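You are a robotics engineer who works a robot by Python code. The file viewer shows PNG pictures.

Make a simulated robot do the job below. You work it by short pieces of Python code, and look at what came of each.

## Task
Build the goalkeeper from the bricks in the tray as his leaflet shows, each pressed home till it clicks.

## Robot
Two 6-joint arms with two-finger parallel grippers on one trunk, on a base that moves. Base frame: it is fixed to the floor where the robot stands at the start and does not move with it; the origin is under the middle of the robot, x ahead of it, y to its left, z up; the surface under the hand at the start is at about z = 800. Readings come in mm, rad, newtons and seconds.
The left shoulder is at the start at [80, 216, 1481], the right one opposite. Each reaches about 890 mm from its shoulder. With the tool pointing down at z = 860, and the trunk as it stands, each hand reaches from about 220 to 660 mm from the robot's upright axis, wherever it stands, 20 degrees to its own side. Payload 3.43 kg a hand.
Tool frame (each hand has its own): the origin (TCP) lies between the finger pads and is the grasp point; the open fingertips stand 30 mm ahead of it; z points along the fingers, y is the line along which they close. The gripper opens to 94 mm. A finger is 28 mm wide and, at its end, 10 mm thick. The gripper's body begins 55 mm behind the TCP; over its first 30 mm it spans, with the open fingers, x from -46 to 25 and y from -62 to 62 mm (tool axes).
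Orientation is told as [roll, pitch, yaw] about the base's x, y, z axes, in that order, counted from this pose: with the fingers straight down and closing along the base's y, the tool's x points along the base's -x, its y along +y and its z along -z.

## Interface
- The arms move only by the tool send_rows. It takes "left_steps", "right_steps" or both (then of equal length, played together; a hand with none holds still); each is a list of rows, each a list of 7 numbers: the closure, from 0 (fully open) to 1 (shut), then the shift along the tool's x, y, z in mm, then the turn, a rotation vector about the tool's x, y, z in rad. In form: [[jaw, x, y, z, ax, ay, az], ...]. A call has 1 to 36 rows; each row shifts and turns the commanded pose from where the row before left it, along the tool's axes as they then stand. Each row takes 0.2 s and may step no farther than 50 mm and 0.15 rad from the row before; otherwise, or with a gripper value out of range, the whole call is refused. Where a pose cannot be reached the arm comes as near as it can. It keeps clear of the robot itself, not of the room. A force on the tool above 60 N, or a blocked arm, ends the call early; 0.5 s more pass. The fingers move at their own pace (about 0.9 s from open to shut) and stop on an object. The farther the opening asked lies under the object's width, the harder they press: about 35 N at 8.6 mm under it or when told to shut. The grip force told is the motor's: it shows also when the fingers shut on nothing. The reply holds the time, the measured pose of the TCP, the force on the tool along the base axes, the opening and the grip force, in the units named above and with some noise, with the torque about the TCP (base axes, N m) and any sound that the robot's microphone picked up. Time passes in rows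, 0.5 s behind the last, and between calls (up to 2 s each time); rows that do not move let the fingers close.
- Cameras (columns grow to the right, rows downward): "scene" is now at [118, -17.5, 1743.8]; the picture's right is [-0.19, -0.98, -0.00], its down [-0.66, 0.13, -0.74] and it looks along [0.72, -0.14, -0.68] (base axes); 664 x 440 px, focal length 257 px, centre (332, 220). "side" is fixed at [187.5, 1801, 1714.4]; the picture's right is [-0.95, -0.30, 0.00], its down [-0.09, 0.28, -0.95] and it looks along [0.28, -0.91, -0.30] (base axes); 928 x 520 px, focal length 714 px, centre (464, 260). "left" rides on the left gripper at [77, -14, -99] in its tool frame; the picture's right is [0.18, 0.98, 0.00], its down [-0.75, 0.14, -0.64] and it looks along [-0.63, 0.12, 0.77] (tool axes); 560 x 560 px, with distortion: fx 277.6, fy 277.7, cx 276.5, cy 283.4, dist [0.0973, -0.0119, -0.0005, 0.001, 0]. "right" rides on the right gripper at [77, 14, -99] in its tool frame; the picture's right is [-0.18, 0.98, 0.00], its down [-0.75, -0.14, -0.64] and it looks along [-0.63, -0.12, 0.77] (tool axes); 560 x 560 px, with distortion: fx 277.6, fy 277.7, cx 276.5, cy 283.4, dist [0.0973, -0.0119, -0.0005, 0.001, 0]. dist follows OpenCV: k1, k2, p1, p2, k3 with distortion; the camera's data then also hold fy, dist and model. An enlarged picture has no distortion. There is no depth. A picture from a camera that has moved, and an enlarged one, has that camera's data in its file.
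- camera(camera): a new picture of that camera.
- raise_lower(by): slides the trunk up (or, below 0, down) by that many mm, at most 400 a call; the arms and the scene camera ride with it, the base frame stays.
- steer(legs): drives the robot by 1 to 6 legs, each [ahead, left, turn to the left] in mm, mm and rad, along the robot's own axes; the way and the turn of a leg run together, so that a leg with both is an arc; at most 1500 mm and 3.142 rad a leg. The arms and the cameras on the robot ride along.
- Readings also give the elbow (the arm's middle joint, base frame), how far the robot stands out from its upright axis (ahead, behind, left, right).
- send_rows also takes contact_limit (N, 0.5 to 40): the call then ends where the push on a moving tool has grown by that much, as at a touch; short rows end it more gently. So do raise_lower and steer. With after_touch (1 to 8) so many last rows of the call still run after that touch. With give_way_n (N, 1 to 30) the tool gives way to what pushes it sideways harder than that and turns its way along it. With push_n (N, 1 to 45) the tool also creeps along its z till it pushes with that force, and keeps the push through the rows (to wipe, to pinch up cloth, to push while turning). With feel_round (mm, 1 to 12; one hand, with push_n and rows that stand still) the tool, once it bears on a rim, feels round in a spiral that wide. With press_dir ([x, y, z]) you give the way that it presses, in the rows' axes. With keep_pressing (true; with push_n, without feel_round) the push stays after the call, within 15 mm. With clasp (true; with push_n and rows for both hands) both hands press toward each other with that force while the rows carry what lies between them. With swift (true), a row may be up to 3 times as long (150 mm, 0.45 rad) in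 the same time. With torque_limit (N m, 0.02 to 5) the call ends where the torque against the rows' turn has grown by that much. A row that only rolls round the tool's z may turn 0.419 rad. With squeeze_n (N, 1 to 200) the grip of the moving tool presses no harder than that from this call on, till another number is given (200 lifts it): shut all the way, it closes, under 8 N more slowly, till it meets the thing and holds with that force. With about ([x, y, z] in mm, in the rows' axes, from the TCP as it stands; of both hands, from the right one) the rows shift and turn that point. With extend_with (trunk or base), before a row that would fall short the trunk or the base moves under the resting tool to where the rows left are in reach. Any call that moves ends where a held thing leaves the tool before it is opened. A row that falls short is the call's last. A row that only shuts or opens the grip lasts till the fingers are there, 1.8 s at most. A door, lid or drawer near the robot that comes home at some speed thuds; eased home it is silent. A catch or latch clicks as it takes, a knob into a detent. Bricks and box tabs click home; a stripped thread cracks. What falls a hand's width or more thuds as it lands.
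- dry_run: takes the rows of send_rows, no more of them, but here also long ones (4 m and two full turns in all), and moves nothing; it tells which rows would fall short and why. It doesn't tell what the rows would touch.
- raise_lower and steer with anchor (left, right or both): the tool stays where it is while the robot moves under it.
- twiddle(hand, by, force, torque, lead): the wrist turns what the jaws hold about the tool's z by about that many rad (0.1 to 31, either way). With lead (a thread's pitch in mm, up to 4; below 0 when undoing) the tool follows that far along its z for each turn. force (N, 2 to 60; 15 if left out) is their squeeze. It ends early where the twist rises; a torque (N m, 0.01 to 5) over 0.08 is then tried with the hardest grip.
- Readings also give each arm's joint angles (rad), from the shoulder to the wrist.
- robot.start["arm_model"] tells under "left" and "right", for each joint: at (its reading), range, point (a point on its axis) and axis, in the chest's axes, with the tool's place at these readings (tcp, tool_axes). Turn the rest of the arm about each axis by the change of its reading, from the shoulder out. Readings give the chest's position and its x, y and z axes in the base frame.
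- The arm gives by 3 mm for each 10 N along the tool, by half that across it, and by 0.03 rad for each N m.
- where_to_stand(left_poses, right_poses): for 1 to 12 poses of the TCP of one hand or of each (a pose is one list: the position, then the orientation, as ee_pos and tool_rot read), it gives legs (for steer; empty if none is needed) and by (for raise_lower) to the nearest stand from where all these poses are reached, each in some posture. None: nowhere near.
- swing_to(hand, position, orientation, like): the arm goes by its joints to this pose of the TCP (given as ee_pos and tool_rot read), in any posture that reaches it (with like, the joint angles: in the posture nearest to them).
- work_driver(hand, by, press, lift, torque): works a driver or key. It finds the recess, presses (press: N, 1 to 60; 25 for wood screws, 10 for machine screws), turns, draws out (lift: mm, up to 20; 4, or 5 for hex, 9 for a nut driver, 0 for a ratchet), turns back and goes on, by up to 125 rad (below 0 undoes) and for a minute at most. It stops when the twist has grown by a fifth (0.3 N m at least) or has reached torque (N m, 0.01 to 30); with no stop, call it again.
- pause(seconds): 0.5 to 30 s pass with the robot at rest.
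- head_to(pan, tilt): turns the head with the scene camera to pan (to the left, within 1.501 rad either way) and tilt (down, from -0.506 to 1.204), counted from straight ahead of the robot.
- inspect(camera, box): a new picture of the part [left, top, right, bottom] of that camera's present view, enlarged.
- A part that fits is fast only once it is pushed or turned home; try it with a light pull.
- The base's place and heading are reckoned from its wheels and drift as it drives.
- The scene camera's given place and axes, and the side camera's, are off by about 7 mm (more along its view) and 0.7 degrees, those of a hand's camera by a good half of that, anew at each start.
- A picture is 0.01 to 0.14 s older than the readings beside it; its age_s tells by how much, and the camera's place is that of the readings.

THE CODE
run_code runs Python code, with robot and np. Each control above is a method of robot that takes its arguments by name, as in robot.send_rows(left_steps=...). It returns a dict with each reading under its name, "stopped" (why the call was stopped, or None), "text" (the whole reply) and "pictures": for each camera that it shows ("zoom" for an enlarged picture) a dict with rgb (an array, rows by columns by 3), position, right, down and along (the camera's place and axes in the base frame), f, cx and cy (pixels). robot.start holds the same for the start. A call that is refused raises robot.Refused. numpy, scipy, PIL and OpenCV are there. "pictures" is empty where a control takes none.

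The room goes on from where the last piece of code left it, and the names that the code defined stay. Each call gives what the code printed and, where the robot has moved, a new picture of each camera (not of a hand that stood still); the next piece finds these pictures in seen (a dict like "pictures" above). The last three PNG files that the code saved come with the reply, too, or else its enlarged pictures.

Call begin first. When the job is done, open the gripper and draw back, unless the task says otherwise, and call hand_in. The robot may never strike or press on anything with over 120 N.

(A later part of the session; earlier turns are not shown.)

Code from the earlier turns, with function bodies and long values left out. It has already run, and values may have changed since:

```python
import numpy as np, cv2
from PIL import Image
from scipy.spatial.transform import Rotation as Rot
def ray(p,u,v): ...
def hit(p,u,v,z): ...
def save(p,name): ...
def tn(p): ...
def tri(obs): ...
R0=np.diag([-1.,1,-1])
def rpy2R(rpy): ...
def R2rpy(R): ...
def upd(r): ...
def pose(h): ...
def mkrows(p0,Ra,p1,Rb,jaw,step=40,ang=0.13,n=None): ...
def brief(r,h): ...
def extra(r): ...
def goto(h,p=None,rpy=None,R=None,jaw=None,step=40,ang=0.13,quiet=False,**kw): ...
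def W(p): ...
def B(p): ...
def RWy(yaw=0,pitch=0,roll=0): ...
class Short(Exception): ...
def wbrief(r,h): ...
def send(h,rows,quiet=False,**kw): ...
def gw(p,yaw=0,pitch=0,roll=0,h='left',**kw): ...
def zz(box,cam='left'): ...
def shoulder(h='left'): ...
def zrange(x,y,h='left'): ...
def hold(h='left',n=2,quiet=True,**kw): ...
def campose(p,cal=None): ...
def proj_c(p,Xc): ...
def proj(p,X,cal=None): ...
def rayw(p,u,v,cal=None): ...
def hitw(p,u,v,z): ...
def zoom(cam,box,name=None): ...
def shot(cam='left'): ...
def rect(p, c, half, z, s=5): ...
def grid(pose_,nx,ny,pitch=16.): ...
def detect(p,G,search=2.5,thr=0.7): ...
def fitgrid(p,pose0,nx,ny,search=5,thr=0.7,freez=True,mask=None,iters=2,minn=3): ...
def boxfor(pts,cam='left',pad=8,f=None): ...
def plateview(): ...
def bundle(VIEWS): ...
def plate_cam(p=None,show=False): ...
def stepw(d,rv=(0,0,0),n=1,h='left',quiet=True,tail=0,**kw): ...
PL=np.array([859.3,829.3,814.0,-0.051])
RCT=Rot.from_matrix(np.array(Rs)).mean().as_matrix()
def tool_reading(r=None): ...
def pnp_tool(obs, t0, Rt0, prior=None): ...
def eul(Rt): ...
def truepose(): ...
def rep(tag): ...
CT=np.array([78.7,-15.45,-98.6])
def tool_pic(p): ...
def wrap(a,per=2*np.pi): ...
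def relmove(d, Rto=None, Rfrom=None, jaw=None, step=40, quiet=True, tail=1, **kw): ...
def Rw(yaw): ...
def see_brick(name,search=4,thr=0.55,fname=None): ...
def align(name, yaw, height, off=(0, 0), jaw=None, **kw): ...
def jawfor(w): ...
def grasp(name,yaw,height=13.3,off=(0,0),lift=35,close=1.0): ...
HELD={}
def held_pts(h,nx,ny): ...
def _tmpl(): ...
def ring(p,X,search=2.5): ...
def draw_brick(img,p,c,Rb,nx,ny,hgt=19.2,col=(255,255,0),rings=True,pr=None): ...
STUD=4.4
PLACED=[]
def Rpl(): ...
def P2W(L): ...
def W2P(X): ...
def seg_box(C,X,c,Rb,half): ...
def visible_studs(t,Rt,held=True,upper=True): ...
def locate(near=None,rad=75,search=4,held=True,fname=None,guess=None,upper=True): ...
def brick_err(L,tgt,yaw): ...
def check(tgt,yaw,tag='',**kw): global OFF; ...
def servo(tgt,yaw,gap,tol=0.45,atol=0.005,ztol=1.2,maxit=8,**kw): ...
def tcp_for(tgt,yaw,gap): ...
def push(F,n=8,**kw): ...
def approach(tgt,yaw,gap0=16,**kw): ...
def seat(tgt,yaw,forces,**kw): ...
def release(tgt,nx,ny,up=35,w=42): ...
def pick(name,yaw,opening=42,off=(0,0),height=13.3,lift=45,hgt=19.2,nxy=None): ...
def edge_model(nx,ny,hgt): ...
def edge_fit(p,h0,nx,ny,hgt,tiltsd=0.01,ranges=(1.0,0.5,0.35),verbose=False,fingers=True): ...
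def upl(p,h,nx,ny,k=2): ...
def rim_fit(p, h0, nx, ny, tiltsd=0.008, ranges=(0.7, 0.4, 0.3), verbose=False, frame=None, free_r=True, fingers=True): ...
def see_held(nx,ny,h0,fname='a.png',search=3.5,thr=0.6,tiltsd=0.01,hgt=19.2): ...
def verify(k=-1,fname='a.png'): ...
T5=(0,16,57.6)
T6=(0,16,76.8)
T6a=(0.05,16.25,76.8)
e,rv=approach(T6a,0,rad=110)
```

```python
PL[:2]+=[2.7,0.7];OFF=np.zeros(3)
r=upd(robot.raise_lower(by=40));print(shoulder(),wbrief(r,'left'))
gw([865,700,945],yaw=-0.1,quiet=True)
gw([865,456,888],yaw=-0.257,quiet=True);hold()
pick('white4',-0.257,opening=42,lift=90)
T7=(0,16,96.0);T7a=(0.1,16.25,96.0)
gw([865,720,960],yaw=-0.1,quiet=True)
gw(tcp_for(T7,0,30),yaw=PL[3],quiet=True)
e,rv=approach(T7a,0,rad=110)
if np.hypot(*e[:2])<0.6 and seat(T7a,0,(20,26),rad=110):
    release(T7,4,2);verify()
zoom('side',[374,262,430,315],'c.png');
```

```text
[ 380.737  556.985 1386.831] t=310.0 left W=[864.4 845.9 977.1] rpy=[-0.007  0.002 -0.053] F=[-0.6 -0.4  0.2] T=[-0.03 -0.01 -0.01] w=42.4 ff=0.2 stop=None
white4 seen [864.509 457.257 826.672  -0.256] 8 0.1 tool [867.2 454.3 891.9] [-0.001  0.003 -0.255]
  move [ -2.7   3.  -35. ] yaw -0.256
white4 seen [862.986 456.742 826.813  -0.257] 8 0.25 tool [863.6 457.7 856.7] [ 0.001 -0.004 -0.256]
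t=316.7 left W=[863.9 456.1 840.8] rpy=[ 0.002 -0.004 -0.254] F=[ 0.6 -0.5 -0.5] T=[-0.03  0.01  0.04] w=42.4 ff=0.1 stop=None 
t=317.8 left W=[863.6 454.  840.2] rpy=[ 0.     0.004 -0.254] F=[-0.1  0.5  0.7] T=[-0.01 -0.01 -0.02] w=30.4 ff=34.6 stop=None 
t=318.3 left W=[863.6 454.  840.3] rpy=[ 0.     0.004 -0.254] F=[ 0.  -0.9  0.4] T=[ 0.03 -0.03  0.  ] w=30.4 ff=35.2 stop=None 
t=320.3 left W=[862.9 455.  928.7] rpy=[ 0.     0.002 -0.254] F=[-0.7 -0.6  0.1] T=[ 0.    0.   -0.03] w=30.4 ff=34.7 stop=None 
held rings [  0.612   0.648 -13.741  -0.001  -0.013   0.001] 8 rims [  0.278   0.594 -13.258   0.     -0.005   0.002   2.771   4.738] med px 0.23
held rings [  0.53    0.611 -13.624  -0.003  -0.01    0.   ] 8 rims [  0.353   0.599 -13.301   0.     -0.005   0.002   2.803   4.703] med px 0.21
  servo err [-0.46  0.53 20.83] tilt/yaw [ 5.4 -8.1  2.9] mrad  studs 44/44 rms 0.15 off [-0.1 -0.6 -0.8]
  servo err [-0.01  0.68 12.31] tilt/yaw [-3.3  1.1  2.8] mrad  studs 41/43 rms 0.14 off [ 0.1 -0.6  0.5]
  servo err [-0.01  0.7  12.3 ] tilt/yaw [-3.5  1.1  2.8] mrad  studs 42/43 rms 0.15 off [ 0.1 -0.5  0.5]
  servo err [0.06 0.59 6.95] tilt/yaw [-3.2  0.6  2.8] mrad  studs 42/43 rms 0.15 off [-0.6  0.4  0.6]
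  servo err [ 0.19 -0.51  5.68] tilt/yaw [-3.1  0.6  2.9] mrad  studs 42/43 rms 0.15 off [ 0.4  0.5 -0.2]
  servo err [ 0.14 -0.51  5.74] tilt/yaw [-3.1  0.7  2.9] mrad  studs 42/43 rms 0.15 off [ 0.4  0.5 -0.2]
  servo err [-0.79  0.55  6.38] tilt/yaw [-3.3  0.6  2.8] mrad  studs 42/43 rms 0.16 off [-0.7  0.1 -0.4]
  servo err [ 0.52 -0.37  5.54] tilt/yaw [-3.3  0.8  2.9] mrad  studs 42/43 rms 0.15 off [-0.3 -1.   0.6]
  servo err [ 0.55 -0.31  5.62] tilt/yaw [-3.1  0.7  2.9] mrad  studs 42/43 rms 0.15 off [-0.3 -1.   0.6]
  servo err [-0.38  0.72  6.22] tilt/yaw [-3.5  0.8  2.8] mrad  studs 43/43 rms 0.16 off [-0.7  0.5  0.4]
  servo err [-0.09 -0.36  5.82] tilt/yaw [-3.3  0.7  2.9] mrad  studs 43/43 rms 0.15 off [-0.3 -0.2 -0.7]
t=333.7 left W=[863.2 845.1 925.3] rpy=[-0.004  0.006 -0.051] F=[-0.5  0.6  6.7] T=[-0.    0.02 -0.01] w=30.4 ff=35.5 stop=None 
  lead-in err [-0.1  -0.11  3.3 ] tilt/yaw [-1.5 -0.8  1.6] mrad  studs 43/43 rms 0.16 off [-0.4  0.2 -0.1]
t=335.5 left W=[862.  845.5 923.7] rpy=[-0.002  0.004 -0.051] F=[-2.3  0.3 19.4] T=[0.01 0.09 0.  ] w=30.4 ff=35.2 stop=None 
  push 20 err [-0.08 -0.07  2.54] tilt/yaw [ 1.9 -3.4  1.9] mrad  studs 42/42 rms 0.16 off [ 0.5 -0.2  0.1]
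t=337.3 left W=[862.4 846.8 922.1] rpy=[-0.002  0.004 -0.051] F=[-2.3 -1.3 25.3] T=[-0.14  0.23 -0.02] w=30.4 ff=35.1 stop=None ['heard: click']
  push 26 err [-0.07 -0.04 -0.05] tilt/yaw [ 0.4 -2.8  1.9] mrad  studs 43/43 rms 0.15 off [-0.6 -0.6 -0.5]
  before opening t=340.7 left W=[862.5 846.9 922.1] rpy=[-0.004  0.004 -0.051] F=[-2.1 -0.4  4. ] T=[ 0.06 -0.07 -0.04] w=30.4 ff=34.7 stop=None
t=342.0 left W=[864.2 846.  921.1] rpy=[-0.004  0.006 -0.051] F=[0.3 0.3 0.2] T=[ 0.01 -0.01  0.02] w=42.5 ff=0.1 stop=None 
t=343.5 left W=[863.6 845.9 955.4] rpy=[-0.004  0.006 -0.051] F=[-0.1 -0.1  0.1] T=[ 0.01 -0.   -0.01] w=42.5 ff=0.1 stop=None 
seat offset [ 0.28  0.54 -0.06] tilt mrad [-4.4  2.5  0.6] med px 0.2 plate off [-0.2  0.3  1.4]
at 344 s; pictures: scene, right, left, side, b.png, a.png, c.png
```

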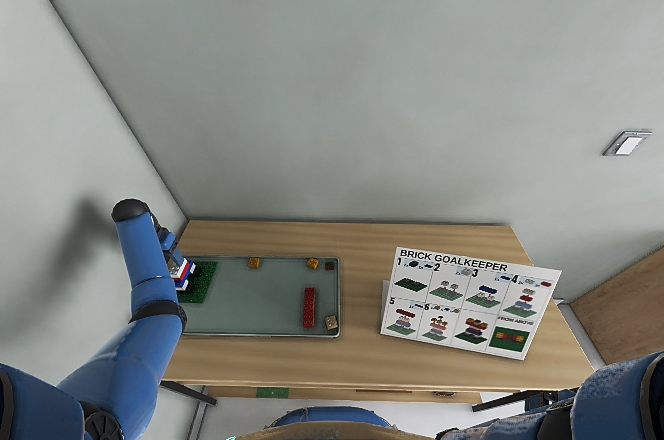

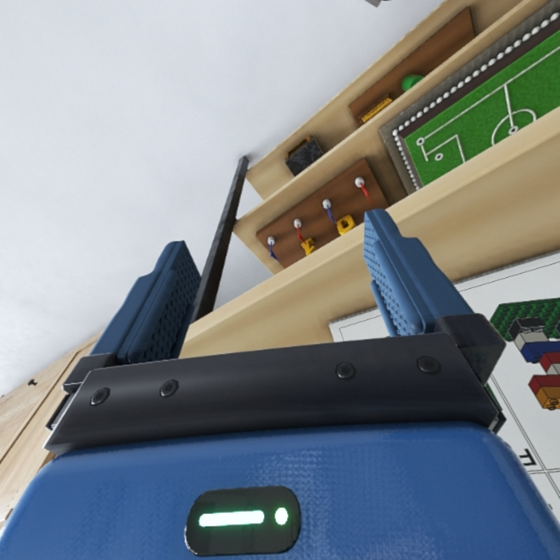

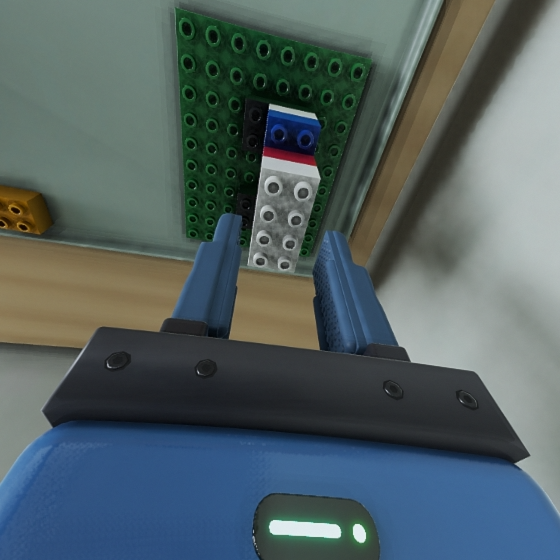

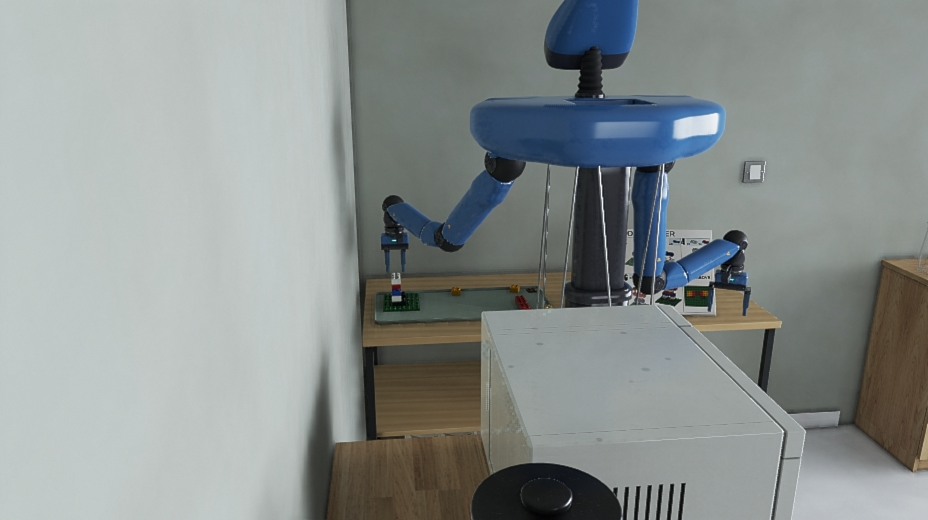

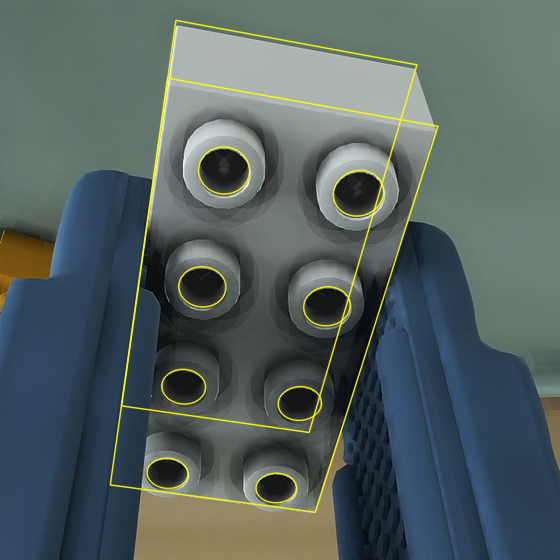

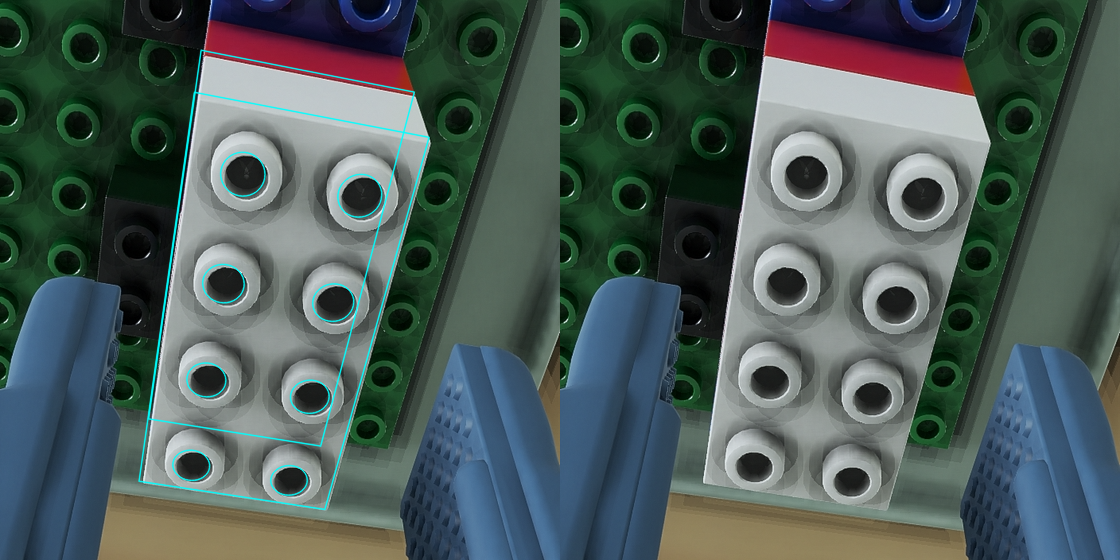

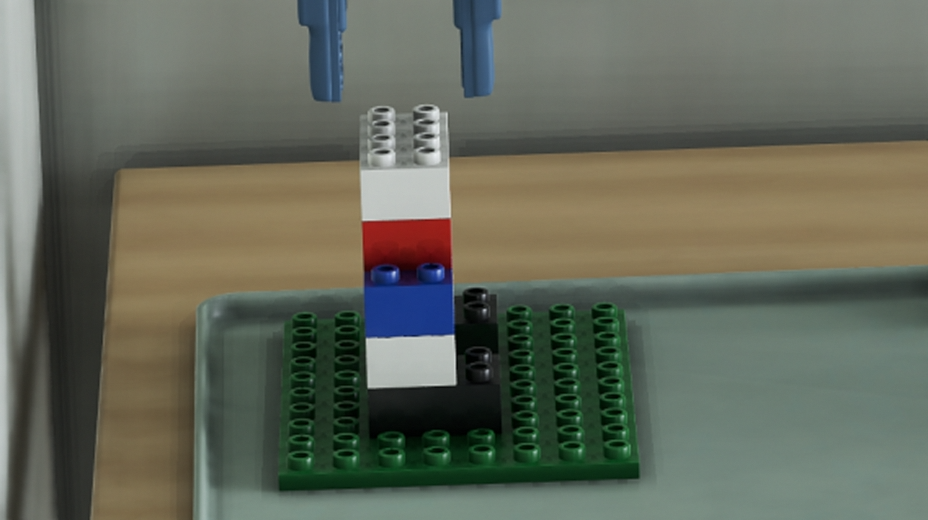

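```python
gw([850,700,955],yaw=-0.05,quiet=True)
gw([759,410,890],yaw=-0.011,quiet=True);hold()
pick('red8',-0.011,opening=42,lift=75)
T8=(0,16,115.2);T8a=(0.1,16.3,115.2)
gw([860,560,940],yaw=-0.05,quiet=True)
gw([865,740,970],yaw=-0.05,quiet=True)
gw(tcp_for(T8,0,28),yaw=PL[3],quiet=True)
e,rv=approach(T8a,0,rad=110)
if np.hypot(*e[:2])<0.6 and seat(T8a,0,(20,26,32),rad=110):
    release(T8,8,2);verify()
zoom('side',[372,256,434,315],'c.png');
```

```text
red8 seen [759.089 408.889 826.558  -0.014] 16 0.07 tool [760.5 410.5 890.4] [ 0.002 -0.007 -0.016]
  move [ -1.4  -1.6 -33.5] yaw -0.014
red8 seen [757.823 408.246 825.862  -0.011] 16 0.12 tool [756.9 409.2 856.4] [-0.005  0.005 -0.013]
t=350.0 left W=[758.  410.  840.9] rpy=[ 0.004 -0.003 -0.014] F=[-0.2  0.4 -0.2] T=[ 0.03  0.01 -0.03] w=42.5 ff=0.1 stop=None 
t=351.2 left W=[758.  408.3 840.5] rpy=[ 0.002 -0.006 -0.01 ] F=[-0.2 -0.2 -0.1] T=[-0.01 -0.07  0.  ] w=30.5 ff=35.2 stop=None 
t=351.7 left W=[758.  408.3 840.5] rpy=[ 0.002 -0.006 -0.01 ] F=[ 1.5 -0.1  0.6] T=[ 0.01 -0.01  0.04] w=30.5 ff=35.0 stop=None 
t=353.5 left W=[758.5 409.9 915.3] rpy=[ 0.002 -0.006 -0.01 ] F=[ 0.  -0.7 -0.3] T=[-0.   -0.01 -0.03] w=30.5 ff=35.2 stop=None 
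held rings [  0.514   0.482 -14.133  -0.003   0.003  -0.001] 14 rims [  0.419   0.556 -14.119  -0.003   0.002   0.      2.806   4.79 ] med px 0.21
held rings [  0.564   0.522 -14.138  -0.002   0.003  -0.001] 14 rims [  0.475   0.576 -14.041  -0.004   0.003  -0.      2.835   4.742] med px 0.2
  servo err [ 0.91 -0.34 22.29] tilt/yaw [-1.2 -0.4  2.4] mrad  studs 35/37 rms 0.08 off [ 0.5 -0.1  0.4]
  servo err [ 1.42 -0.2  11.78] tilt/yaw [-2.1 -0.   2.3] mrad  studs 35/36 rms 0.09 off [-0.2  0.8  1. ]
  servo err [-0.7  -0.34 11.47] tilt/yaw [-1.6 -0.4  2.4] mrad  studs 35/36 rms 0.09 off [-2.   0.6 -0.4]
  servo err [-0.7  -0.35 11.47] tilt/yaw [-1.5 -0.5  2.4] mrad  studs 36/36 rms 0.09 off [-2.   0.5 -0.4]
  servo err [ 0.13 -0.23  5.64] tilt/yaw [-1.4  0.1  2.4] mrad  studs 35/35 rms 0.08 off [-1.   1.   0.6]
t=363.1 left W=[862.6 845.9 946.2] rpy=[ 0.006 -0.005 -0.049] F=[-0.4  0.2  5.6] T=[0.02 0.07 0.05] w=30.5 ff=35.3 stop=None 
  lead-in err [-0.06  0.27  3.34] tilt/yaw [-0.6 -1.7  0.9] mrad  studs 36/36 rms 0.09 off [-1.5  0.1  0.6]
t=364.9 left W=[862.4 845.5 943.2] rpy=[ 0.008 -0.009 -0.047] F=[-3.1 -0.7 15.3] T=[-0.02  0.05 -0.03] w=30.5 ff=35.5 stop=None 
  push 20 err [-0.06  0.19  0.67] tilt/yaw [ 3.3 -5.2  0.9] mrad  studs 35/35 rms 0.10 off [-1.2  0.5 -0.5]
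t=366.7 left W=[862.5 845.5 942.7] rpy=[ 0.008 -0.004 -0.048] F=[-3.3 -0.1 25.6] T=[-0.1   0.34 -0.03] w=30.5 ff=34.9 stop=None ['heard: click']
  push 26 err [-0.07  0.2   0.15] tilt/yaw [ 2.8 -1.8  1. ] mrad  studs 34/35 rms 0.09 off [-1.5  1.   0.7]
  before opening t=370.1 left W=[862.7 846.  942.7] rpy=[-0.001 -0.003 -0.049] F=[-1.7  0.2  2.8] T=[0.05 0.07 0.02] w=30.5 ff=35.0 stop=None
t=371.4 left W=[863.5 846.9 941.8] rpy=[-0.001 -0.003 -0.049] F=[ 0.6  0.1 -0.2] T=[0.04 0.01 0.  ] w=42.7 ff=0.0 stop=None 
t=372.9 left W=[863.1 845.7 977.2] rpy=[-0.001 -0.003 -0.049] F=[ 0.9 -0.4  0. ] T=[-0.02  0.01 -0.01] w=42.7 ff=0.0 stop=None 
seat offset [0.18 0.46 0.04] tilt mrad [-0.2 -1.1  0.3] med px 0.2 plate off [-1.2 -0.2 -0.1]
at 373 s; pictures: scene, left, side, b.png, a.png, c.png
```

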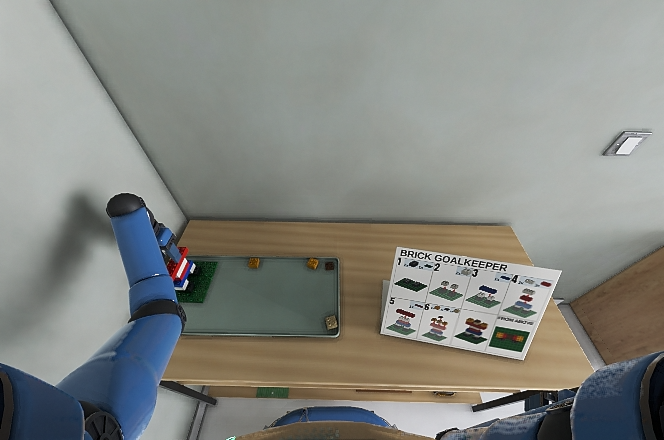

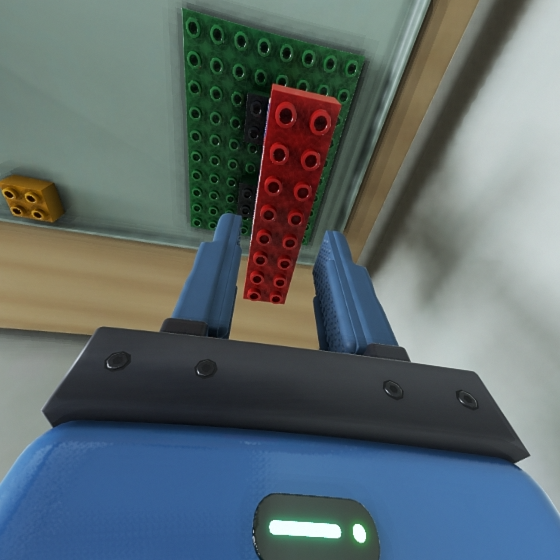

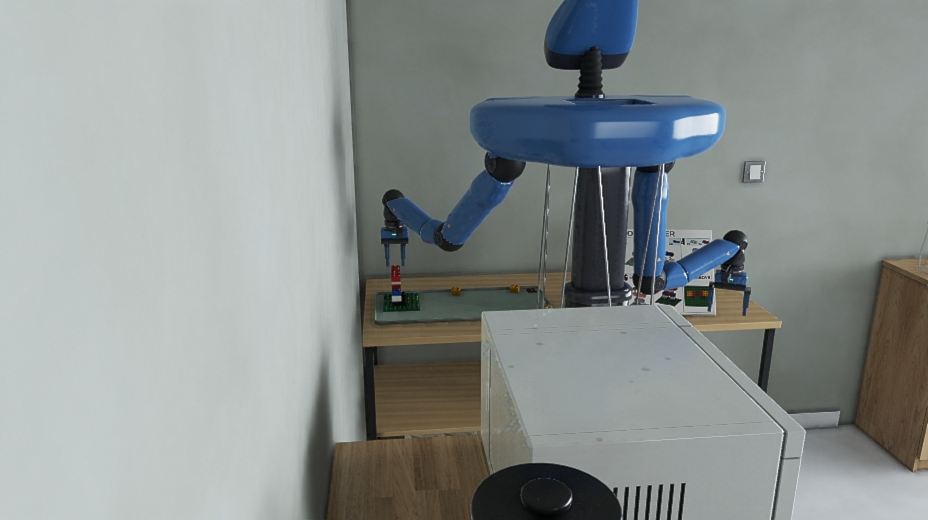

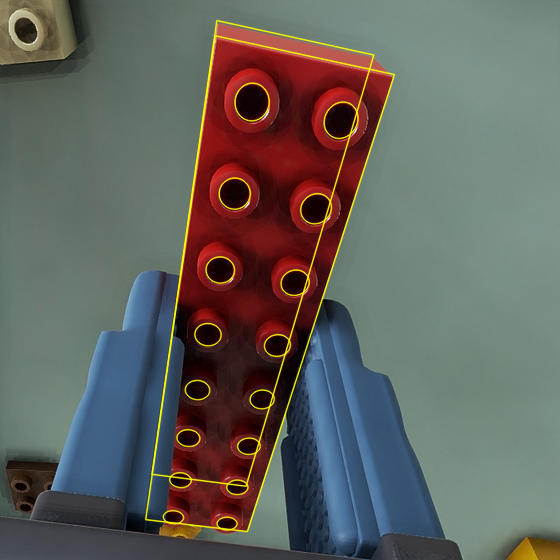

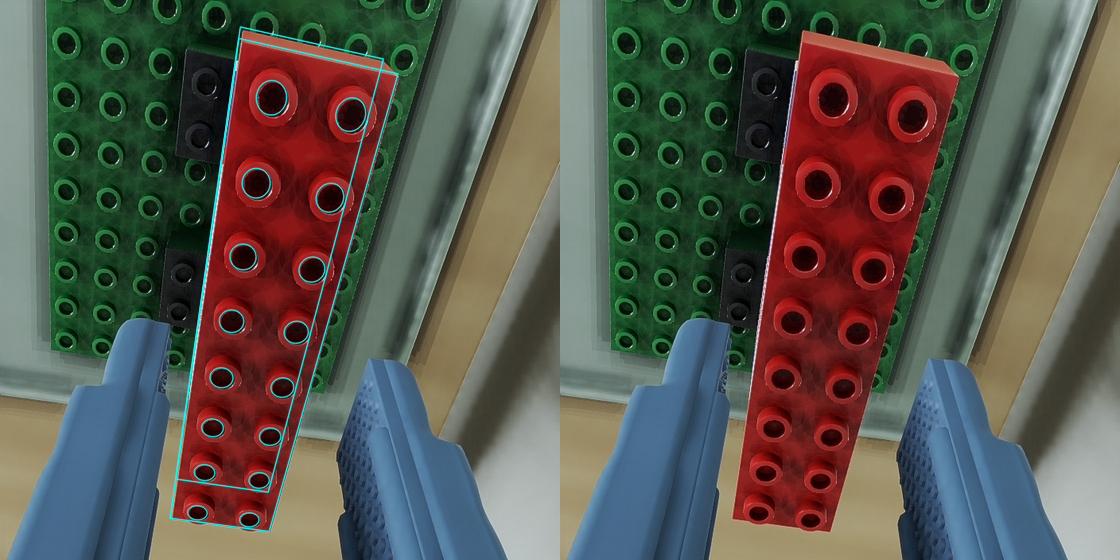

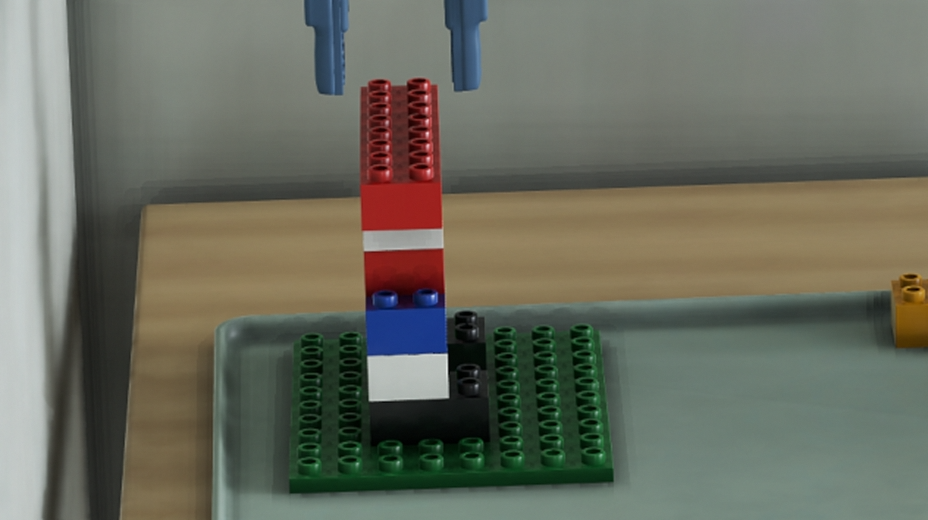

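```python
PL[:2]+=[1.0,-0.2];OFF=np.zeros(3)
gw([900,740,980],yaw=-0.05,quiet=True)
gw([930,623,888],yaw=-0.063,quiet=True);hold()
pick('orangeA',-0.063,opening=42,lift=120)
T9=(48,16,134.4);T9a=(48.1,16.35,134.4)
gw([920,740,995],yaw=-0.05,quiet=True)
gw(tcp_for(T9,0,28),yaw=PL[3],quiet=True)
e,rv=approach(T9a,0,rad=120)
ok=np.hypot(*e[:2])<0.6 and seat(T9a,0,(11,14),rad=120)
if ok:
    release(T9,2,2);verify()
zoom('side',[372,250,434,315],'c.png');
```

```text
orangeA seen [931.187 624.13  826.663  -0.065] 4 0.17 tool [928.8 624.3 889.2] [ 0.002  0.008 -0.065]
  move [  2.4  -0.2 -32.3] yaw -0.065
orangeA seen [931.206 623.17  827.109  -0.062] 4 0.46 tool [930.8 621.8 858.2] [-0.007 -0.007 -0.064]
t=378.8 left W=[932.  623.1 838.3] rpy=[ 0.003  0.003 -0.064] F=[-0.9 -0.   1. ] T=[-0.01 -0.02  0.  ] w=42.7 ff=0.1 stop=None 
t=380.3 left W=[932.1 623.5 838.6] rpy=[ 0.003  0.002 -0.064] F=[-0.8 -1.   0.3] T=[ 0.01 -0.    0.  ] w=30.9 ff=34.8 stop=None 
t=380.8 left W=[932.1 623.5 838.6] rpy=[ 0.003  0.002 -0.064] F=[-0.   1.2  1.3] T=[-0.05  0.02  0.01] w=30.9 ff=35.4 stop=None 
t=383.2 left W=[931.4 624.4 959. ] rpy=[ 0.003  0.002 -0.064] F=[ 0.2 -0.4 -0.2] T=[0.02 0.   0.  ] w=30.9 ff=34.5 stop=None 
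held rings [  0.037   0.727 -14.068   0.004  -0.028   0.   ] 4 rims [ -1.106   0.515 -12.306   0.007  -0.004  -0.      2.815   4.706] med px 0.31
held rings [ -0.077   0.713 -13.854   0.005  -0.024   0.001] 4 rims [ -1.031   0.525 -12.359   0.006  -0.004  -0.001   2.833   4.7  ] med px 0.31
  servo err [-1.06 -1.29 20.53] tilt/yaw [ 7.5 -4.7 -0.3] mrad  studs 34/37 rms 0.17 off [-0.8 -2.2  0.6]
  servo err [ 0.14  1.23 11.87] tilt/yaw [-1.1 -4.8 -0.4] mrad  studs 34/37 rms 0.19 off [ 1.2 -1.   0.5]
  servo err [ 0.09 -0.75 11.58] tilt/yaw [-0.4  3.9 -0.4] mrad  studs 33/37 rms 0.15 off [-0.2 -0.4  0.2]
  servo err [ 0.09 -0.75 11.58] tilt/yaw [-0.4  3.9 -0.4] mrad  studs 33/37 rms 0.15 off [-0.2 -0.4  0.2]
  servo err [0.14 0.3  5.47] tilt/yaw [-0.7  4.  -0.2] mrad  studs 33/37 rms 0.17 off [ 0.2 -0.7 -0.9]
t=390.7 left W=[916.4 844.6 964.4] rpy=[-0.011  0.005 -0.048] F=[ 1.2 -0.9  6.6] T=[-0.05 -0.01 -0.01] w=30.9 ff=34.7 stop=None 
  lead-in err [0.43 0.35 4.13] tilt/yaw [ 1.9 -0.9 -0.3] mrad  studs 35/35 rms 0.20 off [-1.  -0.8  0.2]
NOT in the lead-in
at 391 s; pictures: scene, left, side, b.png, c.png
```

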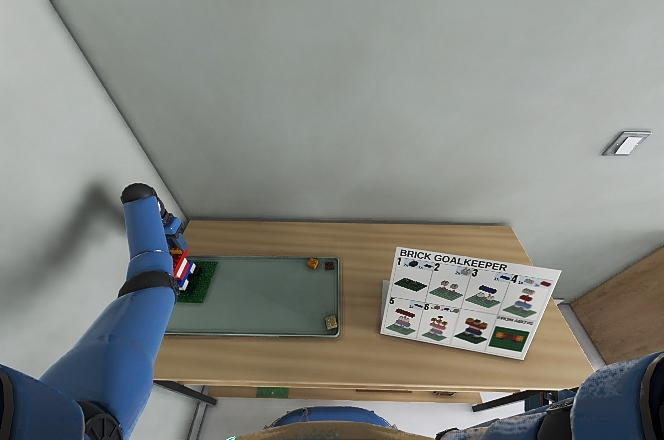

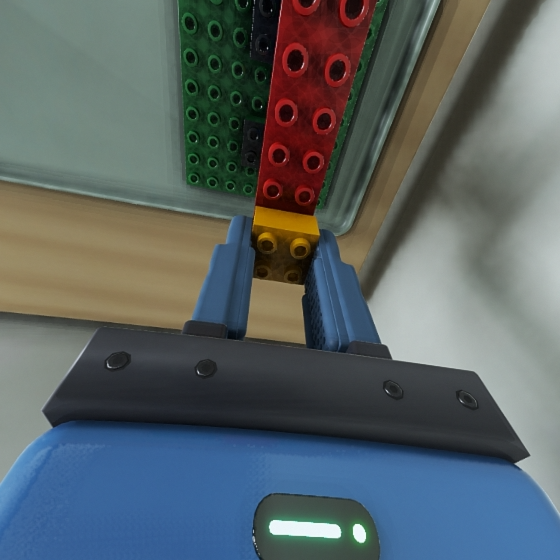

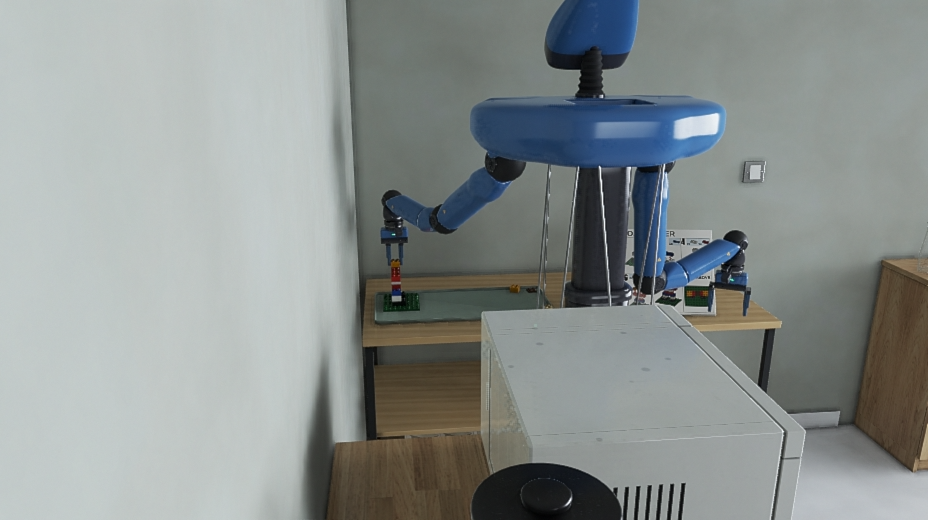

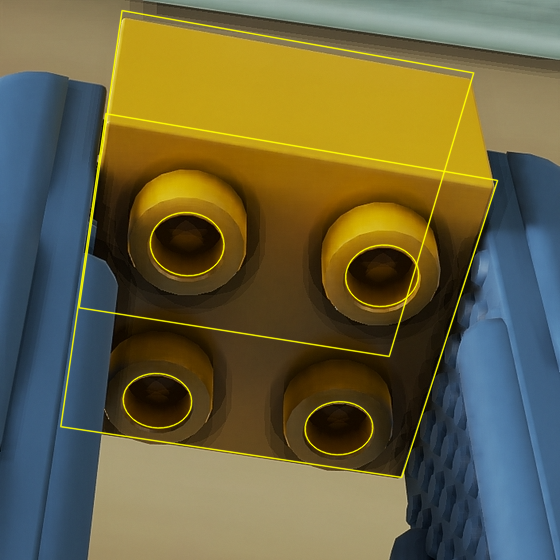

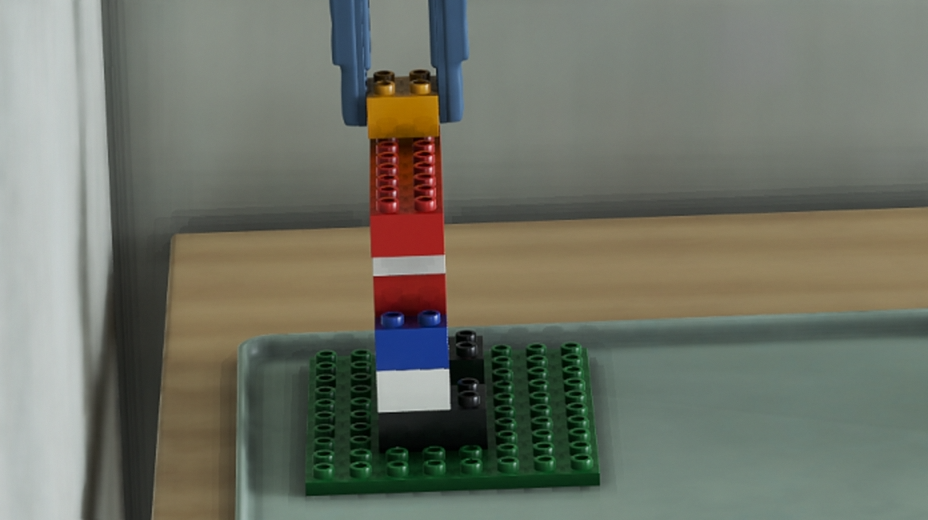

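```python
r=relmove([0,0,7],step=2,tail=2,quiet=False)
see_held(2,2,HELD['h'],fname=None)
T9a=(47.95,16.1,134.4)
e,rv=servo(T9a,0,1.0,tol=0.3,ztol=0.8,atol=0.0075,rad=120,maxit=12)
ok=np.hypot(*e[:2])<0.5 and seat(T9a,0,(11,14),rad=120)
if ok:
    release(T9,2,2);verify()
zoom('side',[372,250,434,315],'c.png');
```

```text
t=392.0 left W=[913.5 843.7 966.5] rpy=[-0.013  0.009 -0.048] F=[-1.  -0.4 -0.6] T=[-0.02  0.01 -0.02] w=30.9 ff=35.5 stop=None 
held rings [ -0.039   0.739 -13.892   0.003  -0.025  -0.   ] 4 rims [ -1.033   0.534 -12.319   0.007  -0.003   0.      2.851   4.682] med px 0.31
  servo err [-0.07 -0.06  6.53] tilt/yaw [ 0.8  4.  -2.3] mrad  studs 35/37 rms 0.20 off [-0.8 -0.5  1.4]
  servo err [0.44 0.18 5.18] tilt/yaw [ 0.8  3.8 -2.1] mrad  studs 33/35 rms 0.16 off [-0.9 -1.8 -0. ]
  servo err [-0.59  0.09  5.26] tilt/yaw [ 0.5  4.2 -2.2] mrad  studs 34/38 rms 0.19 off [ 0.4 -1.9  0. ]
  servo err [-0.37  0.09  5.38] tilt/yaw [ 0.6  4.  -2. ] mrad  studs 33/38 rms 0.16 off [ 0.4 -2.  -0. ]
  servo err [0.96 0.15 5.21] tilt/yaw [ 0.9  3.6 -2.5] mrad  studs 35/35 rms 0.22 off [-1.3 -0.2  0.1]
  servo err [-1.16 -0.99  5.72] tilt/yaw [ 0.5  4.1 -2.3] mrad  studs 34/38 rms 0.18 off [-0.6 -1.1  1.4]
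  servo err [0.47 0.4  5.16] tilt/yaw [ 0.7  3.7 -2.3] mrad  studs 35/35 rms 0.21 off [-1.6 -0.8  1.8]
  servo err [0.47 0.32 5.18] tilt/yaw [ 0.8  3.8 -2.3] mrad  studs 35/35 rms 0.22 off [-1.6 -0.8  1.8]
  servo err [-0.5   0.31  5.71] tilt/yaw [ 0.5  4.2 -2.2] mrad  studs 34/37 rms 0.20 off [-0.8 -1.   0.8]
  servo err [-0.33  0.33  5.81] tilt/yaw [ 0.7  3.9 -2.3] mrad  studs 35/37 rms 0.22 off [-0.8 -1.   0.8]
  servo err [ 1.11 -0.63  5.59] tilt/yaw [ 0.9  3.8 -2.4] mrad  studs 35/35 rms 0.22 off [-1.9 -0.6  0.2]
  servo err [-1.15  0.48  5.02] tilt/yaw [ 0.5  4.1 -2.1] mrad  studs 35/37 rms 0.19 off [-1.2  0.3  0.7]
  servo err [ 0.3  -0.51  4.82] tilt/yaw [ 0.7  3.7 -2.5] mrad  studs 34/35 rms 0.20 off [-0.8 -1.3  1.6]
at 401 s; pictures: scene, side, c.png
```

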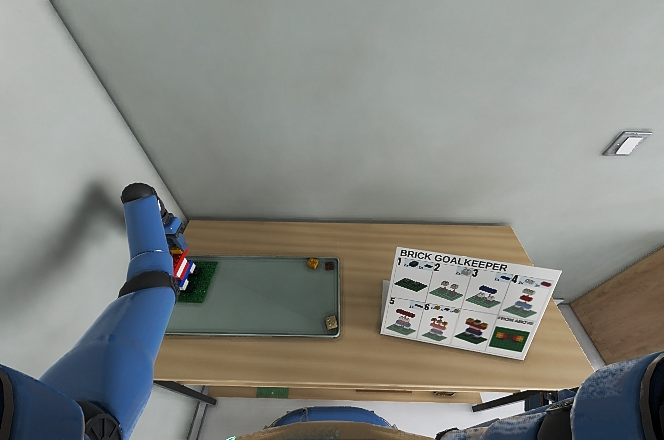

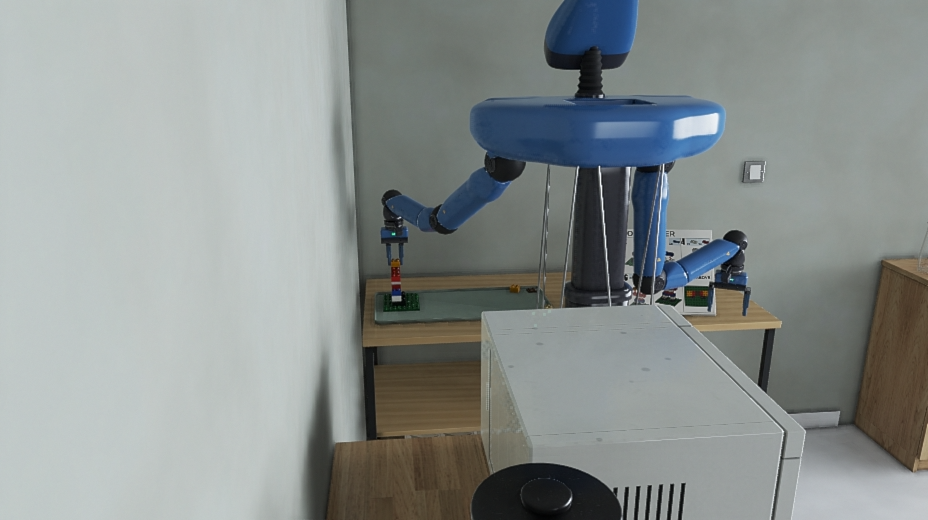

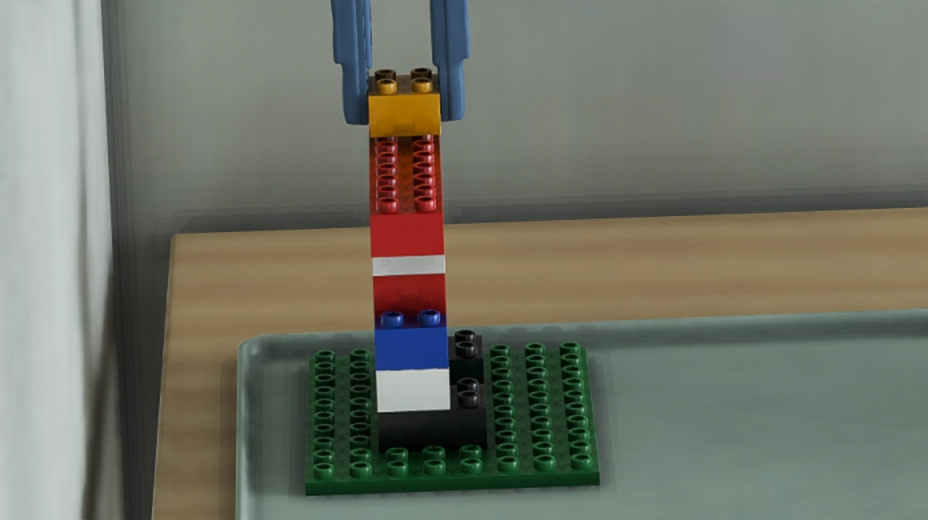

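```python
def servo(tgt,yaw,gap,tol=0.45,atol=0.005,ztol=1.2,maxit=14,**kw):
    for it in range(maxit+1):
        e,rv,bot,L=check(tgt,yaw,'servo',**kw);e=e-[0,0,STUD+gap]
        if (np.hypot(*e[:2])<tol and abs(e[2])<ztol and np.abs(rv).max()<atol) or it==maxit: break
        if np.abs(rv).max()<atol*0.8: rv=rv*0
        dR=Rot.from_rotvec(-rv).as_matrix()
        g=np.where(np.abs(e)>1.5,0.9,0.55)
        d=-Rpl()@(e*g)+(dR@(L['t']-bot)-(L['t']-bot))
        relmove(d,dR@L['Rt'],L['Rt'],step=10,tail=2)
    return e,rv
def put(tgt,yaw,forces,tries=4,**kw):
    for k in range(tries):
        e,rv=servo(tgt,yaw,1.0,tol=0.36,ztol=1.2,atol=0.0075,**kw)
        if np.hypot(*e[:2])>0.55: continue
        r=push(5,n=6);e,rv,bot,L=check(tgt,yaw,'lead-in',**kw)
        if 'click' in r['text']: return True
        if e[2]<3.7 and np.hypot(*e[:2])<0.8:
            for F in forces:
                r=push(F);e,rv,bot,L=check(tgt,yaw,'push %d'%F,**kw)
                if 'click' in r['text']: return True
            print('NO click');return False
        print('on the stud tops; lift');relmove([0,0,5],step=2,tail=2)
    return False
ok=put(T9a,0,(11,14),rad=120)
if ok:
    release(T9,2,2);verify()
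zoom('side',[372,250,434,315],'c.png');
```

```text
servo err [ 0.3  -0.5   4.82] tilt/yaw [ 0.7  3.8 -2.3] mrad  studs 33/35 rms 0.15 off [-0.8 -1.3  1.6]
  servo err [ 0.34 -0.45  5.44] tilt/yaw [ 0.6  4.  -2.3] mrad  studs 35/37 rms 0.21 off [ 0.1 -1.2  0.9]
  servo err [-0.55  0.73  5.09] tilt/yaw [ 0.5  3.9 -2. ] mrad  studs 34/37 rms 0.19 off [-0.5 -0.6  0.2]
  servo err [ 0.91 -0.37  5.82] tilt/yaw [ 0.8  3.8 -2.4] mrad  studs 35/35 rms 0.22 off [-0.6 -1.2  0. ]
  servo err [-0.06 -0.3   5.3 ] tilt/yaw [ 0.5  4.2 -2.1] mrad  studs 33/37 rms 0.15 off [-0.9 -0.6  0. ]
t=404.7 left W=[914.9 844.4 961.9] rpy=[-0.012  0.007 -0.049] F=[0.5 0.7 4.8] T=[-0.01 -0.04  0.  ] w=30.9 ff=35.4 stop=None 
  lead-in err [-0.03  0.01  3.25] tilt/yaw [2.2 0.2 0.5] mrad  studs 35/35 rms 0.21 off [-1.2 -1.5  0.3]
t=406.5 left W=[913.4 844.2 960.9] rpy=[-0.008  0.004 -0.048] F=[0.9 0.6 9.7] T=[0.02 0.04 0.  ] w=30.9 ff=34.8 stop=None 
  push 11 err [-0.03  0.04  1.22] tilt/yaw [ 3.7 -1.9  0.7] mrad  studs 35/35 rms 0.22 off [-1.3 -1.   1.3]
t=408.3 left W=[914.6 843.1 960.2] rpy=[-0.008  0.004 -0.048] F=[ 0.3 -0.7 12.8] T=[-0.09  0.11  0.01] w=30.9 ff=34.9 stop=None ['heard: click']
  push 14 err [-0.03  0.06  0.05] tilt/yaw [ 3.3 -1.2  1. ] mrad  studs 34/37 rms 0.17 off [-0.2 -0.5 -0.6]
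  before opening t=411.7 left W=[914.7 843.1 960.2] rpy=[-0.01   0.008 -0.049] F=[-0.5  0.8  3.9] T=[ 0.04  0.02 -0.03] w=30.9 ff=35.0 stop=None
t=413.2 left W=[914.8 844.4 959.7] rpy=[-0.01   0.01  -0.049] F=[0.  0.5 1. ] T=[-0.    0.02  0.02] w=41.9 ff=0.1 stop=None 
t=414.7 left W=[913.5 845.3 992.8] rpy=[-0.01   0.008 -0.049] F=[-0.2 -0.4 -0.2] T=[-0.01  0.01  0.  ] w=41.9 ff=0.1 stop=None 
seat offset [ 1.19 -0.09  0.47] tilt mrad [ 8.3 13.9  0.9] med px 0.73 plate off [-0.2  0.7  0.3]
at 415 s; pictures: scene, left, side, a.png, c.png
```

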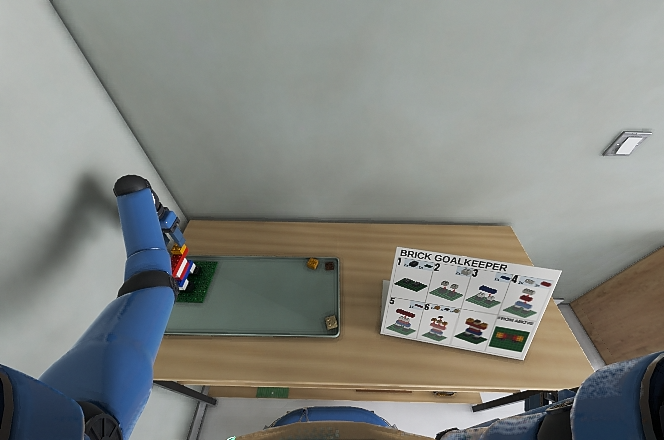

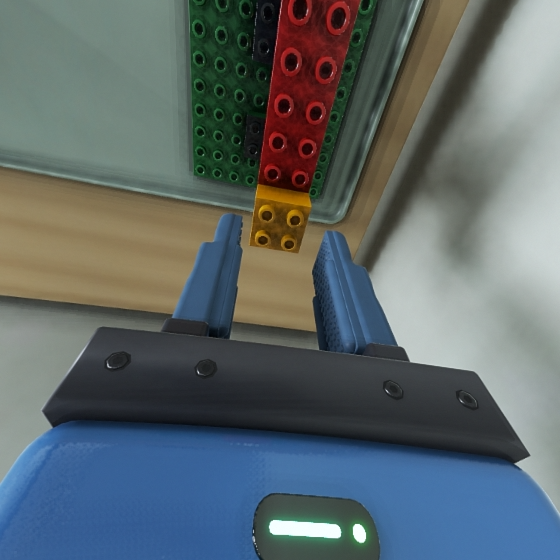

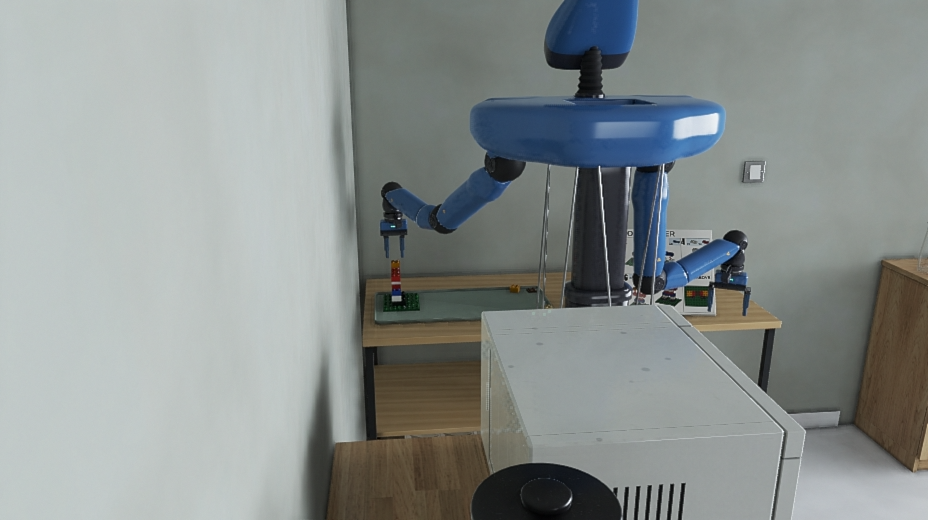

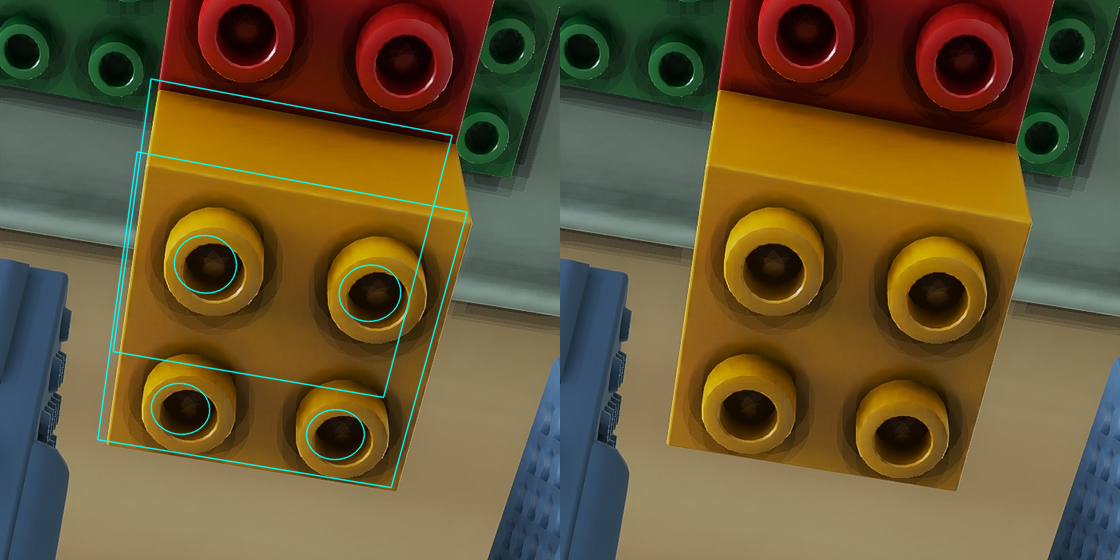

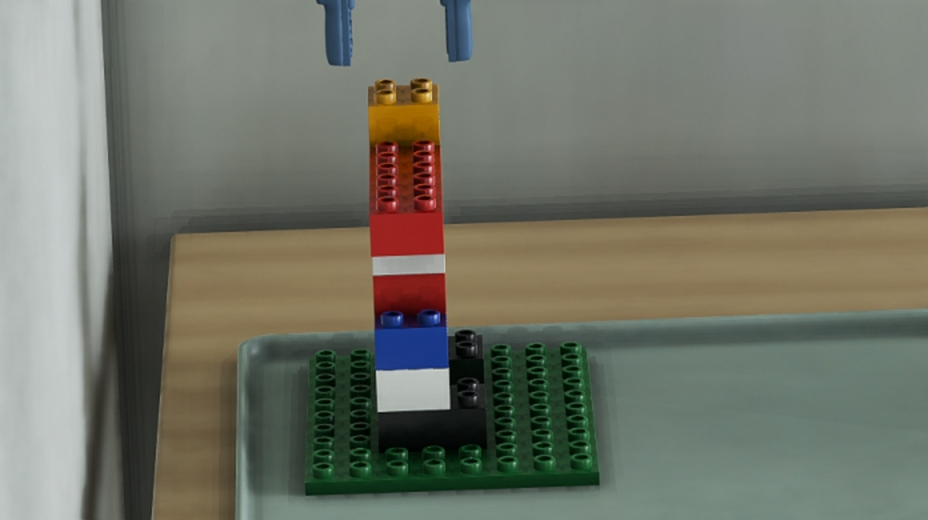

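```python
def verify(k=-1,fname='a.png',rad=120):
    item=PLACED[k];lx,ly,z,nx,ny,hg=item
    global visible_studs
    vs=visible_studs;c=P2W([lx,ly,z])
    def vs2(t,Rt,held=True,upper=True):
        G=vs(t,Rt,held,upper);Lp=W2P(G);return G[~((np.abs(Lp[:,2]-z)<1)&(np.abs(Lp[:,0]-lx)<nx*8)&(np.abs(Lp[:,1]-ly)<ny*8))]
    visible_studs=vs2
    try: L=locate(near=P2W([lx,ly,0]),held=False,guess=OFF,rad=rad)
    finally: visible_studs=vs
    f=shot();G=P2W(grid([lx,ly,z,0],nx,ny))
    Ga=G-L['off'];p=zoom('left',boxfor(np.vstack([Ga+[10,10,0],Ga-[10,10,0],Ga+[10,-10,-30],Ga+[-10,10,-30],Ga+[10,10,-30],Ga+[-10,-10,-30]]),pad=6,f=f))
    t,Rt=L['t'],L['Rt'];Ru=Rt@R0;C=t+Rt@CT;Rc=Rt@RCT;pr=lambda X:proj_c(p,(X-C)@Rc)
    h0=np.r_[Ru.T@(c-t),Rot.from_matrix(Ru.T@Rpl()).as_rotvec()]
    h,md,obs=rim_fit(p,h0,nx,ny,frame=(t,Rt),tiltsd=0.05,ranges=(0.8,0.6,0.4,0.3))
    print('seat offset',(Rpl().T@(t+Ru@h[:3]-c)).round(2),'tilt mrad',(Rot.from_matrix(Ru@Rot.from_rotvec(h[3:6]).as_matrix()@Rpl().T).as_rotvec()*1000).round(1),'med px',round(md,2),'plate off',L['off'].round(1),'rms',round(L['e'],2),L['n'],L['N'])
    img=np.ascontiguousarray(p['rgb']).copy();draw_brick(img,p,c,Rpl(),nx,ny,hg,(0,255,255),True,pr)
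    Image.fromarray(np.hstack([img,p['rgb']])).save(fname)
verify()
gw([905,740,995],yaw=-0.1,quiet=True)
gw([920,402,890],yaw=-0.418,jaw=jawfor(40),quiet=True);hold()
pp=zoom('left',[170,100,400,330]);Image.fromarray(rect(pp,(925,400),(45,50),810,6)).save('c.png')
align('orangeB',-0.418,32,off=(-4,-1))
zoom('left',[200,160,400,360],'b.png');
```

```text
seat offset [0.01 0.06 0.12] tilt mrad [2.1 1.8 0.2] med px 0.24 plate off [-1.1 -0.3  0.6] rms 0.18 34 38
orangeB seen [926.132 401.205 825.024  -0.418] 4 0.08 tool [922.5 401.4 889.9] [-0.    -0.002 -0.421]
  move [ -0.4   0.5 -31.7] yaw -0.418
at 420 s; pictures: scene, left, side, a.png, c.png, b.png
```

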